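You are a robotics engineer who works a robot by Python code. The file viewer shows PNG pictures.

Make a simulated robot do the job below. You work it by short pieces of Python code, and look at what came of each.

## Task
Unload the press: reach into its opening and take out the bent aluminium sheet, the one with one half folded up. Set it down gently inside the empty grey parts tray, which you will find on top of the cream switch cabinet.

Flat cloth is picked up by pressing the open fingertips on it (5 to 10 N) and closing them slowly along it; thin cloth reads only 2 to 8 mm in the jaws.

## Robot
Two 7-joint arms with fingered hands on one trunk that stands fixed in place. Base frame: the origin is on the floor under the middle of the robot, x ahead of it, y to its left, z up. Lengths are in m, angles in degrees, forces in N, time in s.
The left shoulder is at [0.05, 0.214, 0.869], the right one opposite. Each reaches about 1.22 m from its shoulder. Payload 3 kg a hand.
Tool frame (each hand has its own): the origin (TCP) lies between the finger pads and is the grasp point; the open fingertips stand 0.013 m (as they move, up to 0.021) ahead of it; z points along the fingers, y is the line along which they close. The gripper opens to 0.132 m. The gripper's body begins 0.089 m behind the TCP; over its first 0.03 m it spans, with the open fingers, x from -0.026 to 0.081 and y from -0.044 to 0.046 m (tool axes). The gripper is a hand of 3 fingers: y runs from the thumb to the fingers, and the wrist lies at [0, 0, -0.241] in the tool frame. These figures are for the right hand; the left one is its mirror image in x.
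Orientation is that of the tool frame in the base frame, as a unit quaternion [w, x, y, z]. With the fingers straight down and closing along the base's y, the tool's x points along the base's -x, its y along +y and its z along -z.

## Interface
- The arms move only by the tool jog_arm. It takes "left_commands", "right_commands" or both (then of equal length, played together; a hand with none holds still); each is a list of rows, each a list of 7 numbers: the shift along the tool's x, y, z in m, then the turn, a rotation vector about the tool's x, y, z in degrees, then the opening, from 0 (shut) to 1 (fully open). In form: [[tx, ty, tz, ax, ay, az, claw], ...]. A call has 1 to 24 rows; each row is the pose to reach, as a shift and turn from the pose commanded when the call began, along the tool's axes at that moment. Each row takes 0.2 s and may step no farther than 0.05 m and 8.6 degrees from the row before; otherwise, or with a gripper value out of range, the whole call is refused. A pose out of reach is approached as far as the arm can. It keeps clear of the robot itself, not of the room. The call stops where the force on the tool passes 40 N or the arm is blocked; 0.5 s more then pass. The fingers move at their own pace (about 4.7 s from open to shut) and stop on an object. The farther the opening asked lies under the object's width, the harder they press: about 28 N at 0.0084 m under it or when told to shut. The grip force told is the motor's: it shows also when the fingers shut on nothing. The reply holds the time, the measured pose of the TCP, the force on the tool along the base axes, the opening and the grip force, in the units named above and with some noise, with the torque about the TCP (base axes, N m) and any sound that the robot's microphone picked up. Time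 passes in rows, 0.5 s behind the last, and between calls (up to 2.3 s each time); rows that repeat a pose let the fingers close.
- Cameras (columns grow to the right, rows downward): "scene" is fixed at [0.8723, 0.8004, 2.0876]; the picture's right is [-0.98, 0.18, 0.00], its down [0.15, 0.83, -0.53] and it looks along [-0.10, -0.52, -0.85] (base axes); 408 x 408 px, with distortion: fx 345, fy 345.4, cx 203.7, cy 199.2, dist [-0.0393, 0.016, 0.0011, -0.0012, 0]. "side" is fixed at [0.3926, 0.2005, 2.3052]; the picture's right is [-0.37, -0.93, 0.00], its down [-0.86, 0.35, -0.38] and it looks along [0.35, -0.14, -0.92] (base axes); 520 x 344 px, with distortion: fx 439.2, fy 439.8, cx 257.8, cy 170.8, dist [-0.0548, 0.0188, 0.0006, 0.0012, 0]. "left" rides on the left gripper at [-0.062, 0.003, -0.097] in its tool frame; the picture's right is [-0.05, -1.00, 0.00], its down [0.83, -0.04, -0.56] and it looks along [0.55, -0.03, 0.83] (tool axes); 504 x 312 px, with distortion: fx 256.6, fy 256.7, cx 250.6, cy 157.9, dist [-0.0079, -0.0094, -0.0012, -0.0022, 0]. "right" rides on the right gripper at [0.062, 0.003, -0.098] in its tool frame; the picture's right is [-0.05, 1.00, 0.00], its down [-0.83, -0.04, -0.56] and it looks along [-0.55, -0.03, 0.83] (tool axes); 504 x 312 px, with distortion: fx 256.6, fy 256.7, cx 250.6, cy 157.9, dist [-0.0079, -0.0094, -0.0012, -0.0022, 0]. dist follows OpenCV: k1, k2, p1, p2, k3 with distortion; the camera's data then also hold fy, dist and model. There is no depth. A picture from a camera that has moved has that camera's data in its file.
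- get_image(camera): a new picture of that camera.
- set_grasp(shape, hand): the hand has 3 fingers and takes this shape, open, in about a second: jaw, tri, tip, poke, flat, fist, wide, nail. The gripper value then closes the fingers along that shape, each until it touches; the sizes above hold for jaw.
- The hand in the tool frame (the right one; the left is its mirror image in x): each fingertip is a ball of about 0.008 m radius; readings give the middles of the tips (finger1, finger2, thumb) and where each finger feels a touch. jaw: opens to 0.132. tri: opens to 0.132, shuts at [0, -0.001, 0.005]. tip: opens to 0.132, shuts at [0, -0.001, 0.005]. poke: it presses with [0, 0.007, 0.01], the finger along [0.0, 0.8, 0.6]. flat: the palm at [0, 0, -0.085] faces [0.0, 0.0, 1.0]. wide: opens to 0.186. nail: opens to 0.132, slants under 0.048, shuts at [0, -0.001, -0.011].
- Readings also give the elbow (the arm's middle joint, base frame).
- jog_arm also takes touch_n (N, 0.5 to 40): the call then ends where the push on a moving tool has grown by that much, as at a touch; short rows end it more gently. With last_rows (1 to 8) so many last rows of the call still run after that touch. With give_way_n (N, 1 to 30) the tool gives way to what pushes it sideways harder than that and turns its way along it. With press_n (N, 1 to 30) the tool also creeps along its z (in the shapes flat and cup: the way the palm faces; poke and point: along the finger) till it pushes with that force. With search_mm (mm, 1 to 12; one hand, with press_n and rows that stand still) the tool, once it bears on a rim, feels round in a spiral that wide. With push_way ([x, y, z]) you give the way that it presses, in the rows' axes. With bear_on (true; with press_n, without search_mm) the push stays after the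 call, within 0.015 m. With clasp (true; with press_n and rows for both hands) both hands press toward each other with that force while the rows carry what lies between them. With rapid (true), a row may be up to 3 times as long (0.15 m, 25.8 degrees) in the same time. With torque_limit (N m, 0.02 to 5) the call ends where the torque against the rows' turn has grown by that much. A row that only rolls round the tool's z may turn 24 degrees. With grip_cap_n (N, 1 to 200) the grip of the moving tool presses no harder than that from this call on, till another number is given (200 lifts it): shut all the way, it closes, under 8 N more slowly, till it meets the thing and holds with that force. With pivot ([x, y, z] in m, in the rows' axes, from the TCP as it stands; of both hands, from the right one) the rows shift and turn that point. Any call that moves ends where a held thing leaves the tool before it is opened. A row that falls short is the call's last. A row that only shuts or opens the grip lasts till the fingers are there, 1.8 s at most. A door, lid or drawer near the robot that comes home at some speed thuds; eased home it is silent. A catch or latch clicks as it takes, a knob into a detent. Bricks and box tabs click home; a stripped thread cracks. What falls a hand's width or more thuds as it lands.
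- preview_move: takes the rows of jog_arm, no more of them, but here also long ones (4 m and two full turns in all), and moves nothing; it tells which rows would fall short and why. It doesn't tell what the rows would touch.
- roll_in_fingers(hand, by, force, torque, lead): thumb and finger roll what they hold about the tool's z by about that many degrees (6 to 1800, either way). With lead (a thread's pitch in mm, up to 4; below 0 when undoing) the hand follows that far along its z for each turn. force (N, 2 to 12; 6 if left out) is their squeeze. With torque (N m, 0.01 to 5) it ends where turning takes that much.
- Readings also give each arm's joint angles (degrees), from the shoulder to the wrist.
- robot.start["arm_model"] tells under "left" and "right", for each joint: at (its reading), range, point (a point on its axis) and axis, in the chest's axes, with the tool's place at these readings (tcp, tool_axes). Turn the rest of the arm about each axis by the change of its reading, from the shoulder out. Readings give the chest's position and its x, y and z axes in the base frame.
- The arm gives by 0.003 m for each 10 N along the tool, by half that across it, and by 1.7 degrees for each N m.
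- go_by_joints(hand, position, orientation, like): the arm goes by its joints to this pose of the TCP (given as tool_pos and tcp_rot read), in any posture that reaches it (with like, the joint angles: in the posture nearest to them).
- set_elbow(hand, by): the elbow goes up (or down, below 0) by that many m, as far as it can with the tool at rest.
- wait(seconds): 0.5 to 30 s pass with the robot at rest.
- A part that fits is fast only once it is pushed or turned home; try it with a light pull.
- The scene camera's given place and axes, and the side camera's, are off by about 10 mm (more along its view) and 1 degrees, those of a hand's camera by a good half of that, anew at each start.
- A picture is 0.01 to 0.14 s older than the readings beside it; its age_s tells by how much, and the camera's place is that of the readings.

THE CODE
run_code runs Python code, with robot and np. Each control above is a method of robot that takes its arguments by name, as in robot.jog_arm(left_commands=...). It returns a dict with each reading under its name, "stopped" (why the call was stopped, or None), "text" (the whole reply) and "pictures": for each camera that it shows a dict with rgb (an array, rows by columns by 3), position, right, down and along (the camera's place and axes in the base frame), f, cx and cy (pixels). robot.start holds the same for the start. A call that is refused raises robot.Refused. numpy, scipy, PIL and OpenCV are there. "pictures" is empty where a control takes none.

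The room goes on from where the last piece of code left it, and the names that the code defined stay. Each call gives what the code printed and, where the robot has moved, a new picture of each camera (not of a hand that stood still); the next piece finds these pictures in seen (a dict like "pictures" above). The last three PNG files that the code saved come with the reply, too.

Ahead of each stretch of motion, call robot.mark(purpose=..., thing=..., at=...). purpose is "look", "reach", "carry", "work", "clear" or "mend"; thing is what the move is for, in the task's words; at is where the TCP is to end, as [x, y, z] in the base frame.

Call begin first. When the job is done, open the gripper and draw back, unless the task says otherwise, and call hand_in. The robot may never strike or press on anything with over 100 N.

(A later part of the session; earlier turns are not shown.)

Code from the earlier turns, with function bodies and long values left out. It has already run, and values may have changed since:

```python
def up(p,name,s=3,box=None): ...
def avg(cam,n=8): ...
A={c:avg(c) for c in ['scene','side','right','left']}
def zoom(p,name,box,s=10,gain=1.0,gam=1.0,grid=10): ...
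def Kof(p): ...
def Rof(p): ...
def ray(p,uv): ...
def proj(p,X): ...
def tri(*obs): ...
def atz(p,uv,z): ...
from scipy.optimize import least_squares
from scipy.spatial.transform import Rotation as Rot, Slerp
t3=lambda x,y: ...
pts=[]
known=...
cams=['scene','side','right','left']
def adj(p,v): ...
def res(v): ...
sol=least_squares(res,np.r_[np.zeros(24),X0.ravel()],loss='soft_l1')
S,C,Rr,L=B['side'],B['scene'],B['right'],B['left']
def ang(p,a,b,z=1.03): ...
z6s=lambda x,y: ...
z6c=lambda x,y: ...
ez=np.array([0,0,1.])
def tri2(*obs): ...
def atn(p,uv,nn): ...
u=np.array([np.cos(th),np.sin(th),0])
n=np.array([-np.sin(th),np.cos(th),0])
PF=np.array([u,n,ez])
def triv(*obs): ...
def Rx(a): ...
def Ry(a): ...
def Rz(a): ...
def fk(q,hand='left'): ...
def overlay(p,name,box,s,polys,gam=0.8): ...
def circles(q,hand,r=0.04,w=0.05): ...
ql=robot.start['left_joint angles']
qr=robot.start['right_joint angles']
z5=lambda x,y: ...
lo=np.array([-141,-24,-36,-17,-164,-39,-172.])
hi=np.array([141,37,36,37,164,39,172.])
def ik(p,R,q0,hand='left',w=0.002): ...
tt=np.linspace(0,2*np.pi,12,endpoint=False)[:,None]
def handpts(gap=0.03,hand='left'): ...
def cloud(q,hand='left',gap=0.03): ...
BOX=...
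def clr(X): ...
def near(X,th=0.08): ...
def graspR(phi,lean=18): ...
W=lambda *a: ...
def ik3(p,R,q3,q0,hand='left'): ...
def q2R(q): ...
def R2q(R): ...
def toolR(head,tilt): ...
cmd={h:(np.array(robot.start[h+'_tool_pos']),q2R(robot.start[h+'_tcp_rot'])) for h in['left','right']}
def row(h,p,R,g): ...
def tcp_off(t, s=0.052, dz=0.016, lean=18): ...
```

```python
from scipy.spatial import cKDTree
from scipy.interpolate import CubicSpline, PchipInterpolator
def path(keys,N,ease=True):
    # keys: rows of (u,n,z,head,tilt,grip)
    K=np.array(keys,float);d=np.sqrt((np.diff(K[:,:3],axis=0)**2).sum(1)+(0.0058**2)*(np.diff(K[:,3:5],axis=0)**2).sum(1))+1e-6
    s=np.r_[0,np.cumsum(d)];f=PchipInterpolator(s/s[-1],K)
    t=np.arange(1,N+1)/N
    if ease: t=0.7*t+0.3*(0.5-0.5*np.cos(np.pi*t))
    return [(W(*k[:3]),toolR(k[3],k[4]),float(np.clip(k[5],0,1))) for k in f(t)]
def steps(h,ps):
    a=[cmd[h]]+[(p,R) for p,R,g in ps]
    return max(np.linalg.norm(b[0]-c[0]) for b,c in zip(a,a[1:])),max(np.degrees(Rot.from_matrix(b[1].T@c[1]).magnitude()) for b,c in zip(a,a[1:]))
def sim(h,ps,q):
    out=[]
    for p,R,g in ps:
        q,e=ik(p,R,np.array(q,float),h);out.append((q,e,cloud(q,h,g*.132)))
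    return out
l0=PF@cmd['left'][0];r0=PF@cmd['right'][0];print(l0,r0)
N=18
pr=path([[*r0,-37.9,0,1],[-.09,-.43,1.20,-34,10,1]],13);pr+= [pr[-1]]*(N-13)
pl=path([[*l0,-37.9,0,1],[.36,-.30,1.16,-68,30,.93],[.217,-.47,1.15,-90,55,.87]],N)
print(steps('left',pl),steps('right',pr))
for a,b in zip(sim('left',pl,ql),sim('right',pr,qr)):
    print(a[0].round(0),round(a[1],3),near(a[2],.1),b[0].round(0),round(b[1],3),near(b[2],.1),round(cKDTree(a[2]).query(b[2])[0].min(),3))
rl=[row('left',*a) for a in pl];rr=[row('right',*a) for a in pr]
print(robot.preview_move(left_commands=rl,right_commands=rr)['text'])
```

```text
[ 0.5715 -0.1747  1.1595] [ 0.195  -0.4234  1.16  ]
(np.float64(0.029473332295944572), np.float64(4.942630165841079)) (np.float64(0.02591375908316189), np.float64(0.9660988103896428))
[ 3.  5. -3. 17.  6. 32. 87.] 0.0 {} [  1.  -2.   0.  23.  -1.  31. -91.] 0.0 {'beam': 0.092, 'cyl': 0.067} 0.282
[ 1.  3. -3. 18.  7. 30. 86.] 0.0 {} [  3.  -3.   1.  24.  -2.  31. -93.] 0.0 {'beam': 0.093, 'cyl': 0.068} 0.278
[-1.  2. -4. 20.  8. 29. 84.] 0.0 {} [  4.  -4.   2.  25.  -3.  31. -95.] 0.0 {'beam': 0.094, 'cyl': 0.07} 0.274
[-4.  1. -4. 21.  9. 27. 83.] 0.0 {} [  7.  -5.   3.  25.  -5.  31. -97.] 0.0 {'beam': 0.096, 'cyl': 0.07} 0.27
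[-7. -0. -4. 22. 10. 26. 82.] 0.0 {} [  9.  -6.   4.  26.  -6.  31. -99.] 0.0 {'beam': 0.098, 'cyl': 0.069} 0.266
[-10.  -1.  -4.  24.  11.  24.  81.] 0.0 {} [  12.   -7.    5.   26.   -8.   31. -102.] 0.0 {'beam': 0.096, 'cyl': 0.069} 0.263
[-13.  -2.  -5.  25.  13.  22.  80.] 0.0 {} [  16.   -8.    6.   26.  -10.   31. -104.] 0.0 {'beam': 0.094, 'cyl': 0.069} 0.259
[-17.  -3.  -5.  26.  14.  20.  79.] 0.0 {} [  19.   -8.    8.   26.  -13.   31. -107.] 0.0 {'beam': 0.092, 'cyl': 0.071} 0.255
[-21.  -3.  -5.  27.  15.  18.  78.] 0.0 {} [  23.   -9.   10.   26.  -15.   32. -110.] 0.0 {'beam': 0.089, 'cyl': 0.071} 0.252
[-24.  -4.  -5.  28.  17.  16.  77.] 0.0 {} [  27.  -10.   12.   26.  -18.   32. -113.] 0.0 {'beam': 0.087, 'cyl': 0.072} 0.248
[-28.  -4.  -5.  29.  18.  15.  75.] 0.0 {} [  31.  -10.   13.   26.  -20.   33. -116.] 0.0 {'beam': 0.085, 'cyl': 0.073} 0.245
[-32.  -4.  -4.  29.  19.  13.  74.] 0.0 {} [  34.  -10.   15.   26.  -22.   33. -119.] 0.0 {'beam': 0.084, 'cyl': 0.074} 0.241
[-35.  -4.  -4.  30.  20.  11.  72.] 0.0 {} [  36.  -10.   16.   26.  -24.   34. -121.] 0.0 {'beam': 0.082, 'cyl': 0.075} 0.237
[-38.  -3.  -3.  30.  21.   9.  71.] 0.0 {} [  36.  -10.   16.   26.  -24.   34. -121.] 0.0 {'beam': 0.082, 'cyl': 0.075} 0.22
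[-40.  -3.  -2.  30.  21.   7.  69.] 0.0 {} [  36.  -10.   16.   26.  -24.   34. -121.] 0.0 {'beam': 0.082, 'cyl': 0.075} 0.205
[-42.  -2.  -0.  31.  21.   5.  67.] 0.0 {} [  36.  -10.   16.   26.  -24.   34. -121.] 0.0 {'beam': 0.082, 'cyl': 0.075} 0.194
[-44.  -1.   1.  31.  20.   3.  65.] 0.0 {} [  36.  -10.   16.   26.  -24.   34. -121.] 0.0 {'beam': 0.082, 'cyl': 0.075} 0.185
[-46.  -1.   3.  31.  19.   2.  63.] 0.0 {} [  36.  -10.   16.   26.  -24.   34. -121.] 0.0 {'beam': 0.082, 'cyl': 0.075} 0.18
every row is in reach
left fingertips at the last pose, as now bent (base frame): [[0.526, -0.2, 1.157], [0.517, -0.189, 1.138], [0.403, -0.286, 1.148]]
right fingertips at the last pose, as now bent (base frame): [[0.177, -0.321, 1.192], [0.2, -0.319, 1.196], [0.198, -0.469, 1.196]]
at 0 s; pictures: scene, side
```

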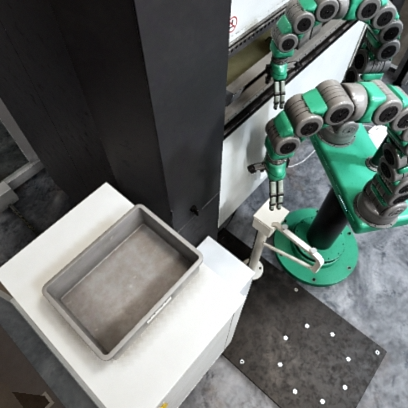

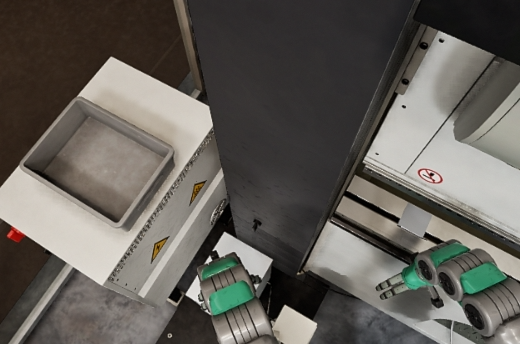

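```python
def go(pl=None,pr=None,**kw):
    a={}
    if pl: a['left_commands']=[row('left',*x) for x in pl]
    if pr: a['right_commands']=[row('right',*x) for x in pr]
    r=robot.jog_arm(**a,**kw)
    for h,ps in(('left',pl),('right',pr)):
        if ps:
            m=(np.array(r[h+'_tool_pos']),q2R(r[h+'_tcp_rot']))
            print(h,'at',PF@m[0],'err',PF@(m[0]-ps[-1][0]),np.degrees(Rot.from_matrix(m[1]@ps[-1][1].T).as_rotvec()))
            cmd[h]=m if r['stopped'] else ps[-1][:2]
    print(r['text']);return r
N=18
pr=path([[*r0,-37.9,0,1],[-.05,-.435,1.17,-33,10,1]],12);pr+= [pr[-1]]*(N-12)
pl=path([[*l0,-37.9,0,1],[.35,-.32,1.165,-68,30,.94],[.218,-.50,1.14,-90,55,.88]],N)
sl,sr=sim('left',pl,ql),sim('right',pr,qr)
print(sl[-1][0].round(0),near(sl[-1][2],.1),sr[-1][0].round(0),near(sr[-1][2],.1),min(cKDTree(a[2]).query(b[2])[0].min() for a,b in zip(sl,sr)))
pv=robot.preview_move(left_commands=[row('left',*a) for a in pl],right_commands=[row('right',*a) for a in pr])['text'];print(pv)
if pv.startswith('every'):
    robot.mark(purpose='reach',thing='bent aluminium sheet',at=pl[-1][0].tolist())
    r=go(pl,pr)
```

```text
[-47.   1.   3.  30.  20.   2.  63.] {'beam': 0.097} [  35.  -10.   14.   28.  -20.   31. -119.] {'beam': 0.094, 'cyl': 0.093} 0.1542721278100134
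every row is in reach
left fingertips at the last pose, as now bent (base frame): [[0.545, -0.223, 1.147], [0.537, -0.213, 1.127], [0.423, -0.309, 1.138]]
right fingertips at the last pose, as now bent (base frame): [[0.21, -0.301, 1.162], [0.234, -0.299, 1.166], [0.234, -0.448, 1.165]]
left at [ 0.2198 -0.5005  1.1396] err [ 0.0018 -0.0005 -0.0004] [-0.1621 -0.105  -0.1137]
right at [-0.0508 -0.4343  1.168 ] err [-0.0008  0.0007 -0.002 ] [-0.1813 -0.0019 -0.1966]
time: 4.1
left_tool_pos: [0.4809, -0.2599, 1.1396]
left_tcp_rot: [0.416, 0.39, 0.796, -0.204]
left_wrist_force: [-0.4, -0.6, 1.3]
left_moment: [0.01, -0.02, -0.02]
left_finger_gap: 0.1135
left_finger_force: 0.0
left_shape: jaw
left_fingertips: [[-0.013, 0.0647, 0.0053], [0.0126, 0.0657, 0.0047], [0.0, -0.0681, 0.0038]]
left_joint angles: [-46.4, 0.8, 2.9, 29.5, 17.8, 1.7, 64.1]
left_elbow: [0.1998, 0.0855, 1.4301]
right_tool_pos: [0.2267, -0.3739, 1.168]
right_tcp_rot: [0.087, -0.041, 0.995, 0.002]
right_wrist_force: [-0.3, -0.6, 0.2]
right_moment: [-0.03, -0.03, -0.01]
right_finger_gap: 0.1318
right_finger_force: 0.1
right_shape: jaw
right_fingertips: [[0.0122, 0.074, 0.0049], [-0.0122, 0.074, 0.0047], [0.0001, -0.0756, 0.0042]]
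right_joint angles: [27.7, -10.7, 18.8, 27.5, -29.2, 32.0, -109.2]
right_elbow: [-0.0679, -0.3151, 1.4482]
left joints allow a turn about the tool's z of: [320.0, -160.0]
right joints allow a turn about the tool's z of: [210.0, -90.0]
chest position: [-0.0004, -0.0001, 0.954]
chest axes: [[1.0, 0.0, 0.0], [0.0, 1.0, 0.0], [0.0, 0.0, 1.0]]
at 4 s; pictures: scene, right, left, side
```

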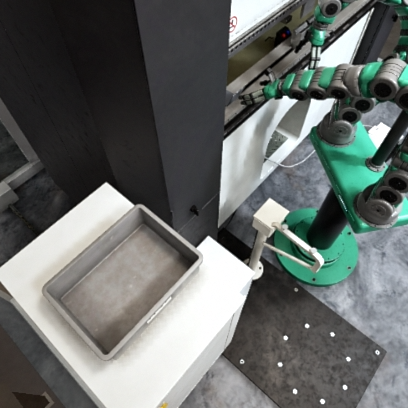

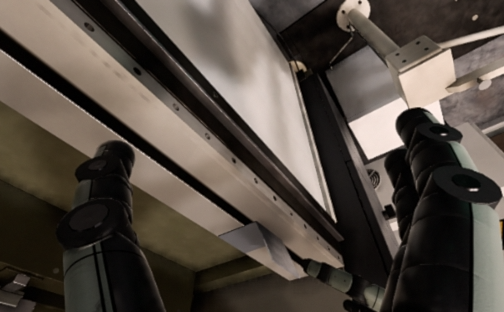

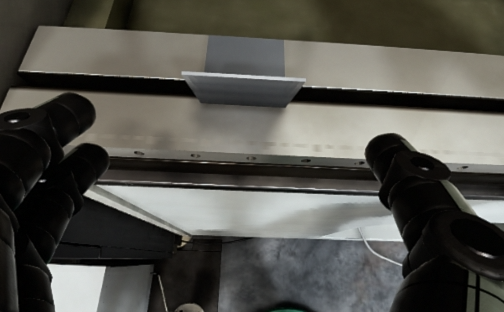

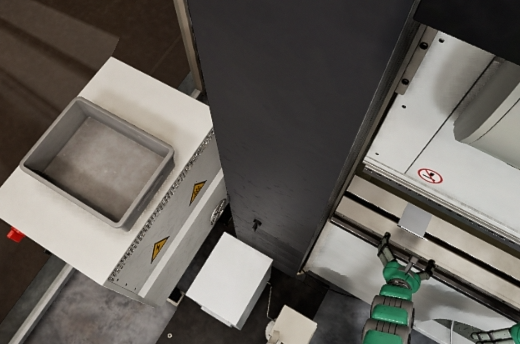

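```python
r1=r
A1={c:avg(c) for c in ['scene','side','right','left']}
zoom(A1['left'],'a.png',(170,20,320,120),9,gam=.7)
zoom(A1['right'],'b.png',(205,205,355,312),9,gam=.6)
zoom(A1['side'],'c.png',(365,190,455,300),11,gam=.8)
```

```text
at 4 s; pictures: a.png, b.png, c.png
```

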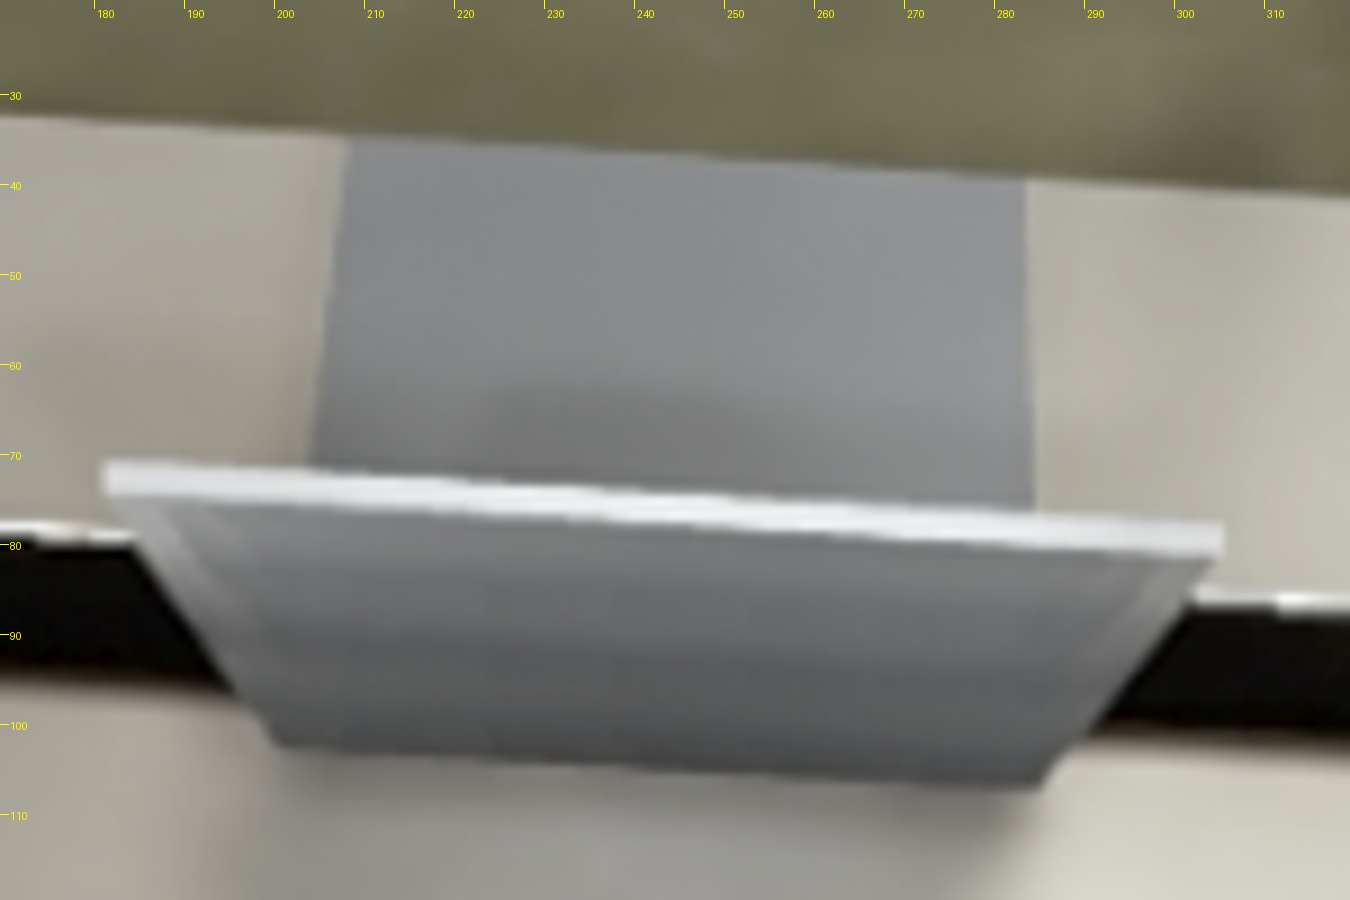

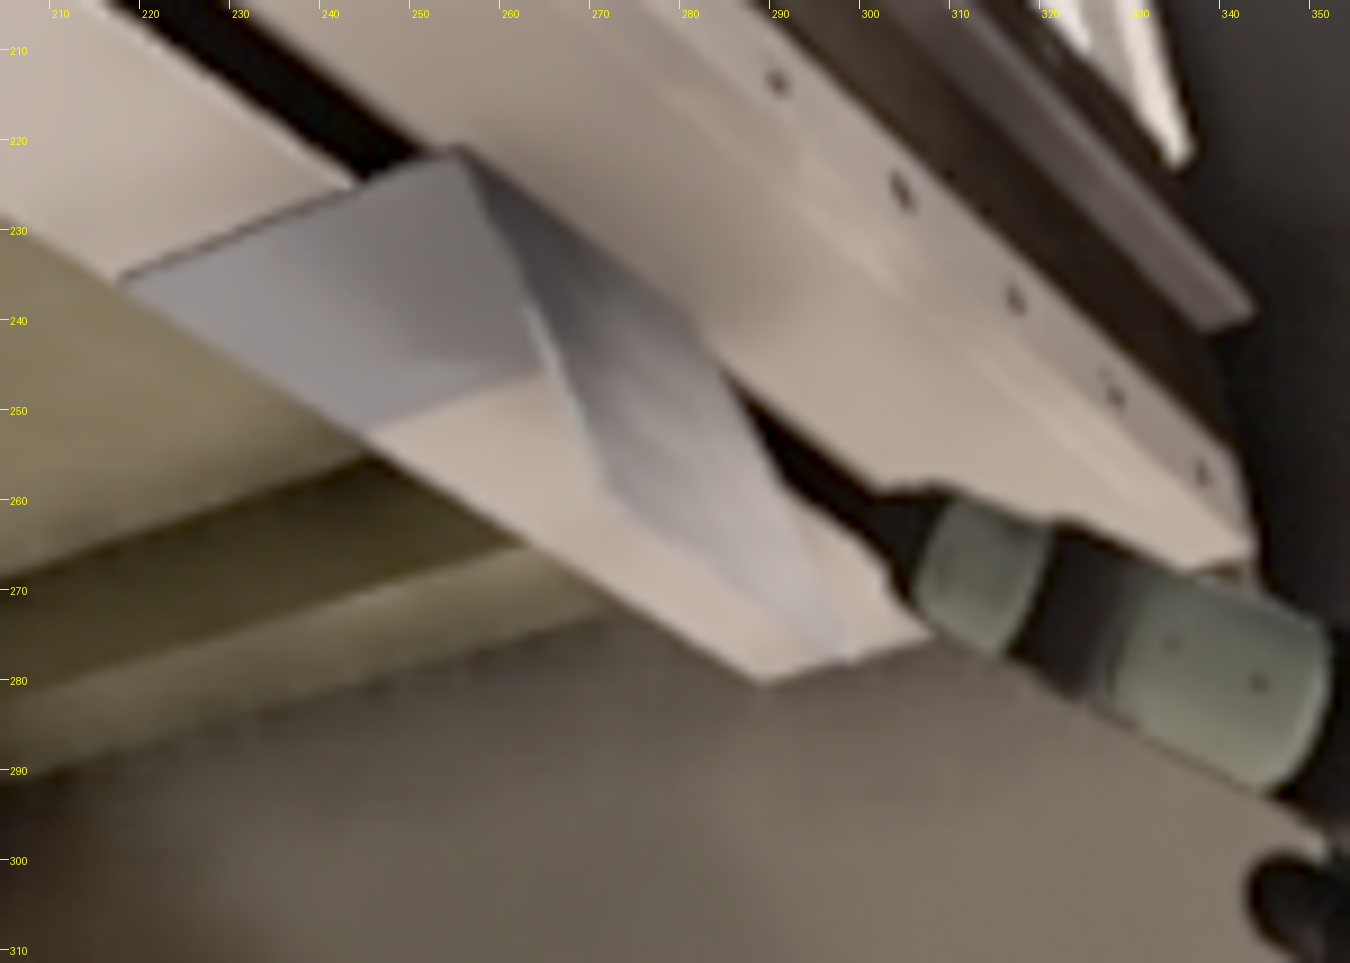

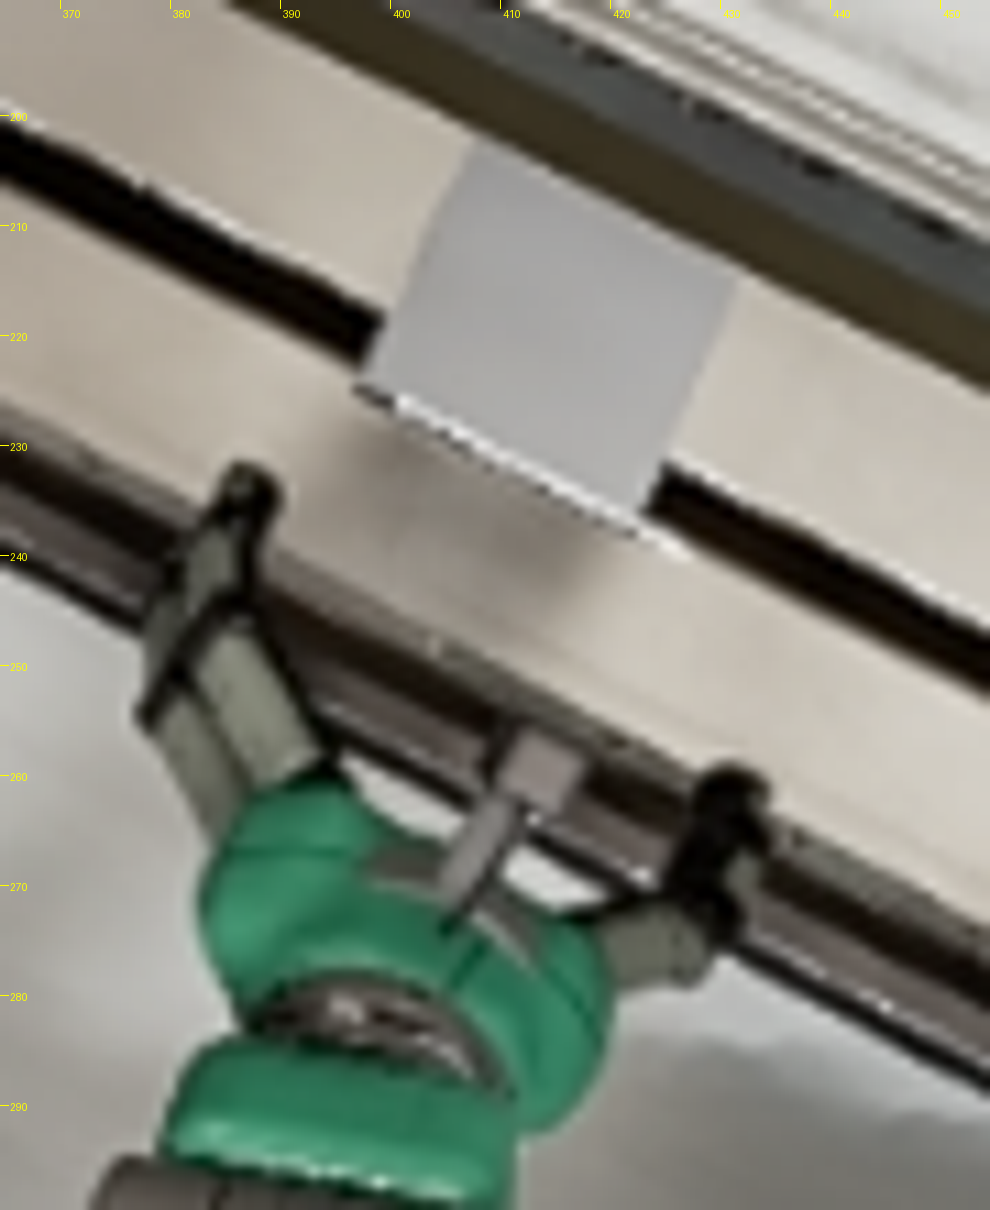

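```python
def adjl(p,v):
    q=dict(p);M=Rof(p).T;R=Rot.from_rotvec(M@v[3:]).as_matrix()
    q['position']=p['position']+M@v[:3]
    for k in ['right','down','along']: q[k]=R@p[k]
    return q
za=lambda x,y:(170+x/9-.5,20+y/9-.5);zb=lambda x,y:(205+x/9-.5,205+y/9-.5)
def sheet(s):
    uc,w,nb,z0,Lf,Lu,lean,yaw=s;o={}
    for nm,sg in(('L',1),('R',-1)):
        for k,v in {'far':(sg*w/2,-Lf,0),'bend':(sg*w/2,0,0),'top':(sg*w/2,Lu*np.sin(lean),Lu*np.cos(lean))}.items():
            o[k+nm]=PF.T@(np.array([uc,nb,z0])+Rz(yaw)@np.array(v))
    return o
so=[('left',A1,'topL',za(102,477)),('left',A1,'topR',za(1224,540)),('left',A1,'bendL',za(275,738)),('left',A1,'bendR',za(1043,782)),('left',A1,'farL',za(347,137)),('left',A1,'farR',za(1027,180)),
('right',A1,'farR',zb(118,282)),('right',A1,'farL',zb(366,432)),('right',A1,'bendR',zb(458,149)),('right',A1,'topR',zb(608,492)),('right',A1,'topL',zb(852,664)),
('right',A,'topL',(185.3,244.5)),('right',A,'bendL',(183.7,204.8)),('right',A,'farL',(143.7,233)),
('side',A,'topL',(396.6,224.6)),('side',A,'topR',(426.7,239.8)),('side',A,'farL',(407.5,202.3)),('side',A,'farR',(431.7,214.5)),('scene',A,'topR',(243.5,86))]
def tipsW(r,h): return np.array(r[h+'_tool_pos'])+np.array(r[h+'_fingertips'])@q2R(r[h+'_tcp_rot']).T
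T1=tipsW(r1,'left');T0=tipsW(robot.start,'left');TR=tipsW(robot.start,'right')
print(proj(A1['left'],T1),proj(S,T1),proj(A1['right'],T1),proj(A['left'],T0),proj(A['right'],TR))
kn=[(c,A,x,uv,.7) for c,x,uv in known]+[('side',A,T1[0],(386.6,234.6),.8),('side',A,T1[2],(431,262),.8)]
keep=[i for i in range(len(pts)) if i not in(16,17,18)]
pts2=[pts[i] for i in keep]
def res2(v):
    r=[];V={c:v[6*i:6*i+6] for i,c in enumerate(cams)};X=v[32:].reshape(-1,3);sh=sheet(v[24:32])
    cs={(c,id(D)):adjl(D[c],V[c]) for c in cams for D in(A,A1)}
    for i,c in enumerate(cams):
        s=1 if i<2 else .55
        r+=list(V[c][:3]/(.007*s))+list(V[c][3:]/(np.radians(.7)*s))
    for d,x in zip(pts2,X):
        for c,uv in d.items(): r+=list((proj(cs[c,id(A)],x)[0]-uv)/.6)
    for c,D,x,uv,s in kn: r+=list((proj(cs[c,id(D)],x)[0]-uv)/s)
    for c,D,k,uv in so: r+=list((proj(cs[c,id(D)],sh[k])[0]-uv)/.8)
    r+=list((X[2:10,2]-X[2:10,2].mean())/.002); r.append((X[:2,2].mean()-0.012)/.012)
    return np.array(r)
sol2=least_squares(res2,np.r_[np.zeros(24),.218,.08,-.6,1.02,.08,.08,.3,0,sol.x[24:].reshape(-1,3)[keep].ravel()],loss='soft_l1',x_scale=.01)
V={c:sol2.x[6*i:6*i+6] for i,c in enumerate(cams)}
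for c in cams: print(c,V[c][:3],np.degrees(V[c][3:]))
sp=sol2.x[24:32];print(sp,np.degrees(sp[6:]))
print('sd',np.sqrt(np.diag(np.linalg.inv(sol2.jac.T@sol2.jac)))[24:32])
sh=sheet(sp)
for c,D,k,uv in so: print(c,k,(proj(adjl(D[c],V[c]),sh[k])[0]-uv).round(1))
for c,D,x,uv,s in kn: print(c,(proj(adjl(D[c],V[c]),x)[0]-uv).round(1))
for x in sol2.x[32:].reshape(-1,3)[16:]: print(PF@x)
def ball(p,c,r=.008):
    d=c-p['position'];d/=np.linalg.norm(d);e1=np.cross(d,[.3,.5,.8]);e1/=np.linalg.norm(e1);e2=np.cross(d,e1);t=np.linspace(0,2*np.pi,25)[:,None]
    return c+r*(np.cos(t)*e1+np.sin(t)*e2)
Lc=adjl(A1['left'],V['left'])
overlay(Lc,'a.png',(0,0,504,312),3,[ball(Lc,t) for t in T1]+[np.array([sh[k] for k in['farL','bendL','topL','topR','bendR','farR']])],gam=.6)
```

```text
[[ 99.9627 114.1545]
 [111.7414 163.6298]
 [393.7061 155.0306]] [[387.028  235.0339]
 [382.4377 241.4483]
 [430.3121 263.0818]] [[347.4988 311.385 ]
 [354.0461 293.2569]
 [307.9366 271.3238]] [[ 82.6069 115.8009]
 [ 97.3692 164.4164]
 [409.3018 156.8152]] [[417.5852 117.1926]
 [402.4478 163.4829]
 [ 89.4921 156.1841]]
scene [-0.0039 -0.0036  0.0028] [ 0.0349 -0.2116  0.5445]
side [0.0054 0.0014 0.0034] [ 0.315  -0.3974  0.2853]
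right [-0.0045  0.0018 -0.0105] [-0.2316 -0.1698 -0.1985]
left [ 0.0031 -0.0001  0.005 ] [0.1065 0.513  0.0888]
[ 0.219   0.0817 -0.5962  1.0322  0.0833  0.0764  0.3455 -0.0075] [19.7929 -0.4306]
sd [0.002  0.001  0.0023 0.0033 0.0012 0.0014 0.0101 0.0059]
left topL [ 0.2 -0.4]
left topR [-0.1  0.1]
left bendL [-0.2 -0.1]
left bendR [ 0.1 -0.2]
left farL [-0.2  0.4]
left farR [0.2 0.7]
right farR [-0.7  0.3]
right farL [-0.7  0.8]
right bendR [ 0.3 -0.1]
right topR [-0.3  0.6]
right topL [ 0.3 -0.1]
right topL [ 0.2 -0.5]
right bendL [0.2 0. ]
right farL [-0.1  0.1]
side topL [2.7 0.6]
side topR [-0.6 -0.3]
side farL [-0.7 -0.7]
side farR [-0.1  0.1]
scene topR [0.8 0.2]
side [ 0.2 -0.7]
side [ 0.6 -0.2]
scene [-0.2  0.6]
scene [-0.1  0.6]
scene [-0.2 -0. ]
scene [ 0.4 -0.3]
side [0.4 0.1]
side [-0.6  0.7]
[ 1.2395 -0.4078  1.1166]
[ 1.2547 -0.4248  1.1946]
[ 0.9058 -0.4231  1.1991]
[ 0.904  -0.1629  1.1924]
[ 1.2571 -0.164   1.1987]
[ 0.2917 -0.573   1.439 ]
[0.8639 0.0682 0.0229]
at 4 s; pictures: a.png
```

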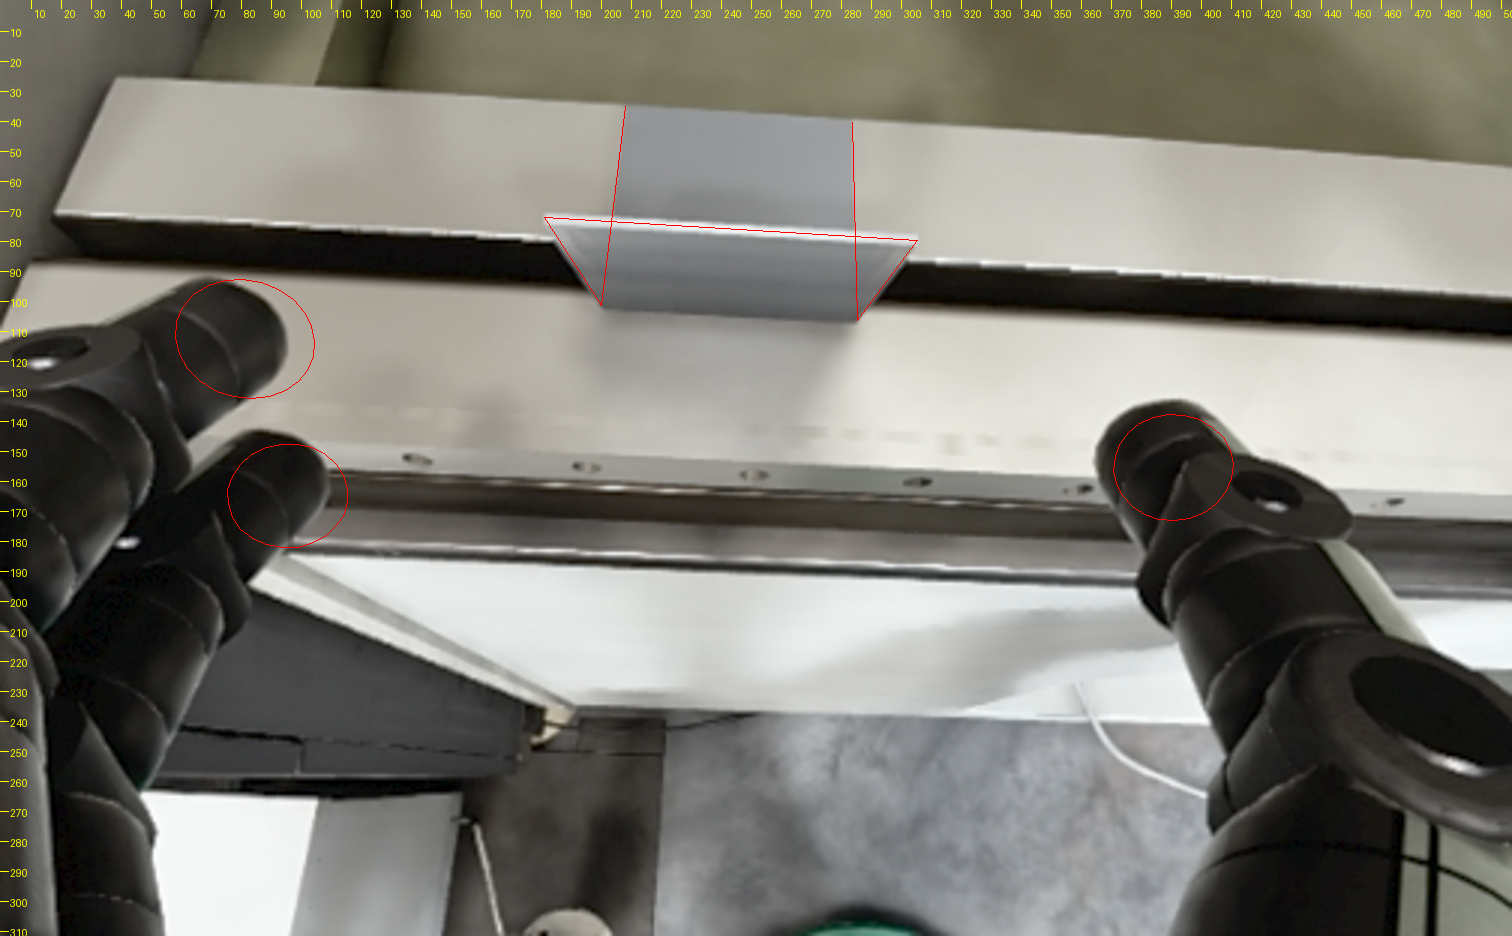

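```python
kn+=[('left',A1,T1[0],(75,111.3),2),('left',A1,T1[1],(91.5,159.7),2),('left',A1,T1[2],(385.7,150.3),2),
('right',A,TR[0],(416.3,125.7),2),('right',A,TR[1],(402.3,165.3),2),('right',A,TR[2],(113.7,157.7),2)]
sol2=least_squares(res2,sol2.x,loss='soft_l1',x_scale=.01)
V={c:sol2.x[6*i:6*i+6] for i,c in enumerate(cams)}
for c in cams: print(c,V[c][:3],np.degrees(V[c][3:]))
sp=sol2.x[24:32];print(sp,np.degrees(sp[6:]))
print('sd',np.sqrt(np.diag(np.linalg.inv(sol2.jac.T@sol2.jac)))[24:32])
sh=sheet(sp)
for c,D,k,uv in so: print(c,k,(proj(adjl(D[c],V[c]),sh[k])[0]-uv).round(1))
for c,D,x,uv,s in kn: print(c,(proj(adjl(D[c],V[c]),x)[0]-uv).round(1))
for x in sol2.x[32:].reshape(-1,3)[16:]: print(PF@x)
print({k:(PF@v).round(4) for k,v in sh.items()})
Rc=adjl(A1['right'],V['right'])
overlay(Rc,'a.png',(200,200,400,312),7,[ball(Rc,t) for t in T1]+[np.array([sh[k] for k in['farL','bendL','topL','topR','bendR','farR']])],gam=.6)
Cc=adjl(A1['scene'],V['scene'])
pL,RL=np.array(r1['left_tool_pos']),q2R(r1['left_tcp_rot'])
t_=np.linspace(0,2*np.pi,25)
ring=lambda z,a,b:pL+np.c_[a*np.cos(t_),b*np.sin(t_),np.full(25,z)]@RL.T
overlay(Cc,'b.png',(220,50,330,120),12,[ring(-.09,.028,.046),ring(-.12,.028,.046),ring(-.15,.03,.03),ring(-.18,.036,.036)],gam=.7)
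```

```text
scene [-0.0048 -0.0032  0.0046] [ 0.0629 -0.1489  0.5535]
side [0.0034 0.0002 0.0055] [ 0.2258 -0.2565  0.3166]
right [-0.0054 -0.0019 -0.0102] [-0.3801 -0.1893 -0.2751]
left [0.0056 0.0016 0.0055] [0.1308 0.4064 0.1005]
[ 0.2169  0.082  -0.5956  1.0304  0.0837  0.0763  0.3444 -0.0066] [19.7344 -0.3788]
sd [0.0006 0.0008 0.0014 0.0019 0.0011 0.0014 0.01   0.0058]
left topL [ 0.3 -0.3]
left topR [-0.4  0. ]
left bendL [-0.1 -0.1]
left bendR [ 0.1 -0.3]
left farL [-0.1  0.4]
left farR [0.2 0.6]
right farR [-0.9  0.2]
right farL [-0.7  0.7]
right bendR [ 0.3 -0.2]
right topR [-0.4  0.7]
right topL [ 0.3 -0.1]
right topL [ 0.3 -0.3]
right bendL [0.4 0.1]
right farL [0.  0.1]
side topL [2.8 1. ]
side topR [-0.3  0.1]
side farL [-0.7 -0.5]
side farR [0.1 0.2]
scene topR [1.1 0.3]
side [ 0.1 -0.9]
side [ 0.4 -0.4]
scene [-0.3  0.5]
scene [-0.2  0.5]
scene [-0.2 -0. ]
scene [ 0.4 -0.3]
side [ 0.2 -0.2]
side [-0.8  0.4]
left [ 0.9 -2.5]
left [-0.8  1.7]
left [0.2 1.5]
right [-0.  -2.1]
right [-0.2  0.4]
right [-0.2 -0. ]
[ 1.2384 -0.4093  1.1131]
[ 1.2537 -0.4263  1.1912]
[ 0.9047 -0.4238  1.1971]
[ 0.9031 -0.1637  1.1907]
[ 1.2564 -0.1653  1.1953]
[ 0.2915 -0.5727  1.4384]
[0.8615 0.0679 0.0171]
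{'farL': array([ 0.2573, -0.6796,  1.0304]), 'bendL': array([ 0.2579, -0.5959,  1.0304]), 'topL': array([ 0.2581, -0.5701,  1.1022]), 'farR': array([ 0.1754, -0.6791,  1.0304]), 'bendR': array([ 0.1759, -0.5954,  1.0304]), 'topR': array([ 0.1761, -0.5696,  1.1022])}
at 4 s; pictures: a.png, b.png
```

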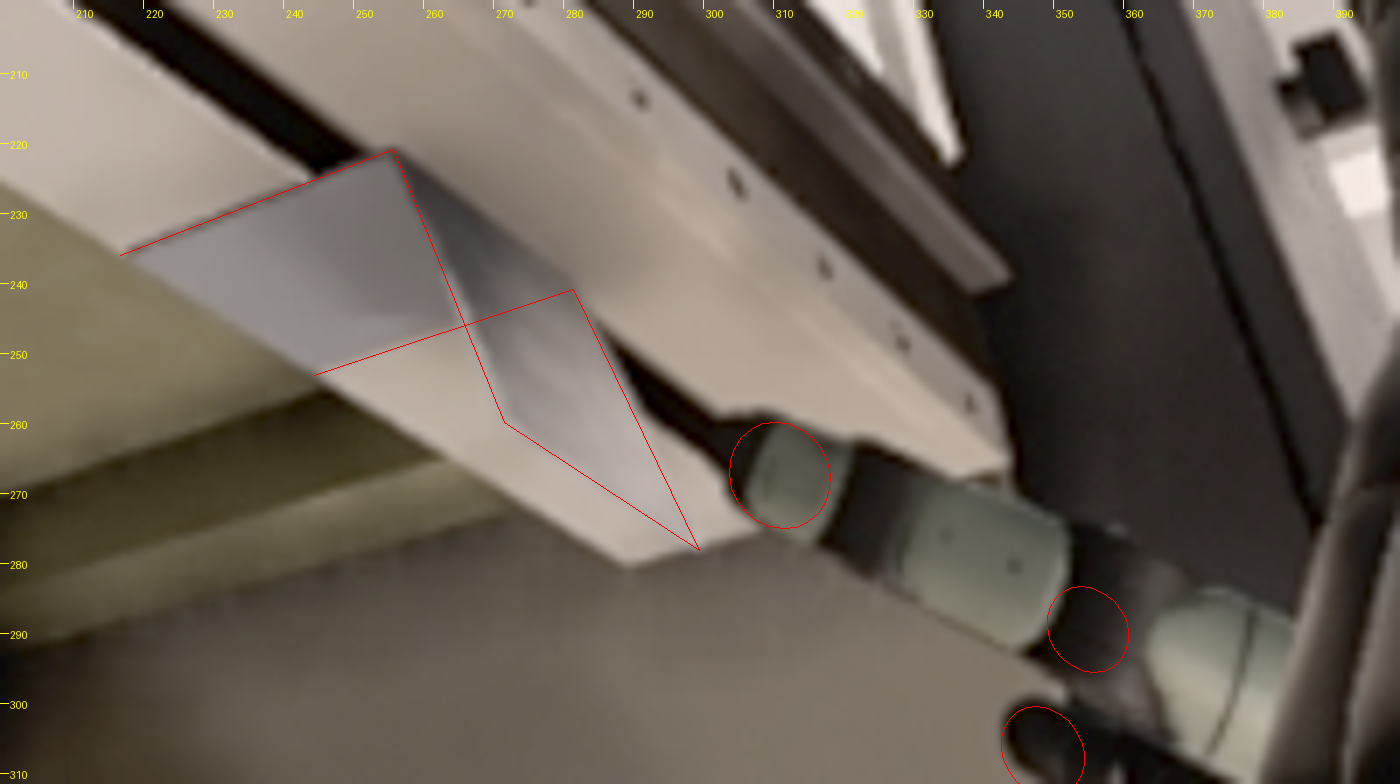

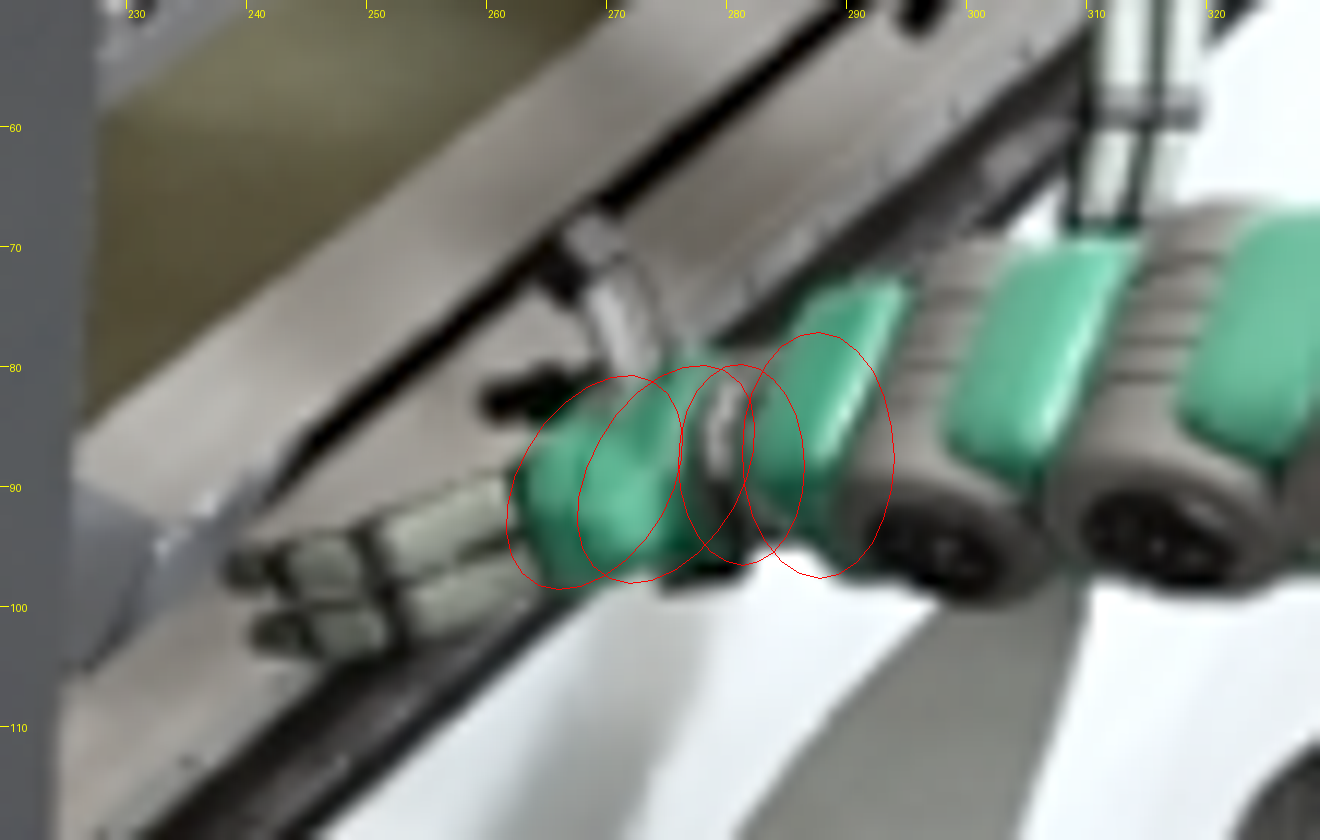

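```python
def handpts(gap=0.03,hand='left'):
    s=-1 if hand=='left' else 1;o=[];t=np.linspace(0,2*np.pi,32,endpoint=False)
    for z in np.arange(-0.24,-0.129,0.005): o.append(np.c_[0.035*np.cos(t),0.035*np.sin(t),np.full(32,z)])
    for z in np.arange(-0.14,-0.08,0.005): o.append(np.c_[0.028*np.sign(np.cos(t))*abs(np.cos(t))**.6,0.046*np.sign(np.sin(t))*abs(np.sin(t))**.6,np.full(32,z)])
    for z in np.linspace(-0.085,0.013,15):
        y=np.interp(z,[-0.085,-0.04,0.013],[0.046,gap/2+.02,gap/2+0.016]);xw=np.interp(z,[-0.085,0.013],[0.024,0.02])
        o.append(np.array([[xw,y,z],[-xw,y,z],[xw,y-.016,z],[-xw,y-.016,z],[.011,-y,z],[-.011,-y,z]]))
    o.append(np.array([[s*0.083,y,z] for y in(-.015,.02) for z in(-.125,-.088)]))
    return np.vstack(o)
BOX['die']=([-.7,-.68,0],[.46,-.545,1.029]);BOX['rimU']=([.898,-.43,1.1],[.911,-.158,1.195]);BOX['rimN']=([.898,-.171,1.1],[1.26,-.158,1.195])
def grip_geom(t,lean=20,su=.070,zl=0.001):
    a=np.radians(t-lean);return su-.0122/np.sin(a),.0122/np.tan(a)-zl
def umax(nn,z,R):
    def f(v):
        q=np.insert(v[:6],3,-1.);pp,RR,_,_=fk(q);return np.r_[pp-W(v[6],nn,z),.3*Rot.from_matrix(RR@R.T).as_rotvec(),v[2]*1e-3]
    return least_squares(f,[10,22,0,-10,22,100,1.05],x_scale=[10]*6+[.1]).x[6]
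HP=handpts(.098)
for t in [48,52,55,58,62]:
    s_,dz=grip_geom(t);h=tcp_off(t,s_,dz,20)[1];best=[]
    for head in [5,0,-5,-10,-15,-20,-25,-30]:
        for nn in [-.25,-.26,-.27,-.28]:
            R=toolR(head,t);um=umax(nn,1.112+h,R);c=clr(W(um,nn,1.112+h)+HP@R.T);best.append((min(c['rimU'],c['rimN']),c['rimU'],c['rimN'],head,nn,round(um,3)))
    print(t,round(s_,4),round(dz,4),round(h,4),sorted(best)[::-1][:3])
```

```text
48 0.044 0.0219 0.0277 [(0.013, 0.013, 0.016, -30, -0.27, np.float64(1.03)), (0.011, 0.011, 0.018, -25, -0.27, np.float64(1.031)), (0.01, 0.011, 0.01, -20, -0.26, np.float64(1.035))]
52 0.047 0.0185 0.0337 [(0.018, 0.019, 0.018, -25, -0.27, np.float64(1.05)), (0.018, 0.018, 0.022, -30, -0.28, np.float64(1.045)), (0.016, 0.016, 0.028, -25, -0.28, np.float64(1.046))]
55 0.0487 0.0164 0.0374 [(0.02, 0.02, 0.025, -25, -0.28, np.float64(1.059)), (0.019, 0.022, 0.019, -30, -0.28, np.float64(1.058)), (0.019, 0.019, 0.019, -20, -0.27, np.float64(1.063))]
58 0.0502 0.0146 0.0404 [(0.022, 0.022, 0.023, -25, -0.28, np.float64(1.073)), (0.019, 0.021, 0.019, -20, -0.27, np.float64(1.076)), (0.018, 0.018, 0.029, -20, -0.28, np.float64(1.072))]
62 0.0518 0.0125 0.0438 [(0.018, 0.022, 0.018, -25, -0.28, np.float64(1.09)), (0.018, 0.018, 0.026, -20, -0.28, np.float64(1.089)), (0.017, 0.021, 0.017, -20, -0.27, np.float64(1.094))]
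at 4 s; pictures: none, as the robot has not moved
```

```python
s_,dz=grip_geom(58);fo,hh=tcp_off(58,s_,dz,20)
G=[.217,-.5956-fo,1.0304+hh-.001];print(G)
pl=path([[.218,-.50,1.14,-90,55,.88],[*G,-90.3,58,.80]],7)
sl=sim('left',pl,r1['left_joint angles']);print(sl[-1][0].round(0),near(sl[-1][2],.12))
robot.mark(purpose='reach',thing='bent aluminium sheet',at=pl[-1][0].tolist())
r2=go(pl)
A2={c:avg(c,4) for c in['left','right']};T2=tipsW(r2,'left')
ol=np.array([sh[k] for k in['farL','bendL','topL','topR','bendR','farR']])
Lc=adjl(A2['left'],V['left']);Rc=adjl(A2['right'],V['right'])
overlay(Lc,'a.png',(0,0,504,312),3,[ol],gam=.6)
overlay(Rc,'b.png',(200,200,350,312),9,[ball(Rc,t) for t in T2]+[ol],gam=.6)
```

```text
[0.217, np.float64(-0.5908305572180953), np.float64(1.0698125321831042)]
[-51.   6.   7.  28.  14.  -3.  62.] {'beam': 0.084, 'die': 0.017, 'rail': 0.066}
left at [ 0.2188 -0.5916  1.0703] err [ 0.0018 -0.0008  0.0005] [ 0.141   0.1689 -0.1126]
time: 6.0
left_tool_pos: [0.5361, -0.3324, 1.0703]
left_tcp_rot: [0.433, 0.387, 0.785, -0.214]
left_wrist_force: [-0.3, 0.6, 0.3]
left_moment: [-0.05, -0.05, 0.0]
left_finger_gap: 0.1028
left_finger_force: 0.1
left_shape: jaw
left_fingertips: [[-0.012, 0.0601, 0.0056], [0.0123, 0.0601, 0.0056], [0.0, -0.0605, 0.0037]]
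left_joint angles: [-50.6, 6.0, 7.0, 27.8, 15.0, -2.3, 60.6]
left_elbow: [0.279, 0.0226, 1.375]
right_tool_pos: [0.2267, -0.3739, 1.168]
right_tcp_rot: [0.087, -0.041, 0.995, 0.002]
right_wrist_force: [0.3, 0.1, -0.4]
right_moment: [0.02, -0.02, 0.02]
right_finger_gap: 0.1318
right_finger_force: 0.1
right_shape: jaw
right_fingertips: [[0.0122, 0.074, 0.0049], [-0.0122, 0.074, 0.0047], [0.0001, -0.0756, 0.0042]]
right_joint angles: [27.7, -10.7, 18.8, 27.5, -29.2, 32.0, -109.2]
right_elbow: [-0.0639, -0.3153, 1.4477]
left joints allow a turn about the tool's z of: [360.0, -200.0]
chest position: [-0.0004, -0.0001, 0.954]
chest axes: [[1.0, 0.0, 0.0], [0.0, 1.0, 0.0], [0.0, 0.0, 1.0]]
at 6 s; pictures: scene, left, side, a.png, b.png
```

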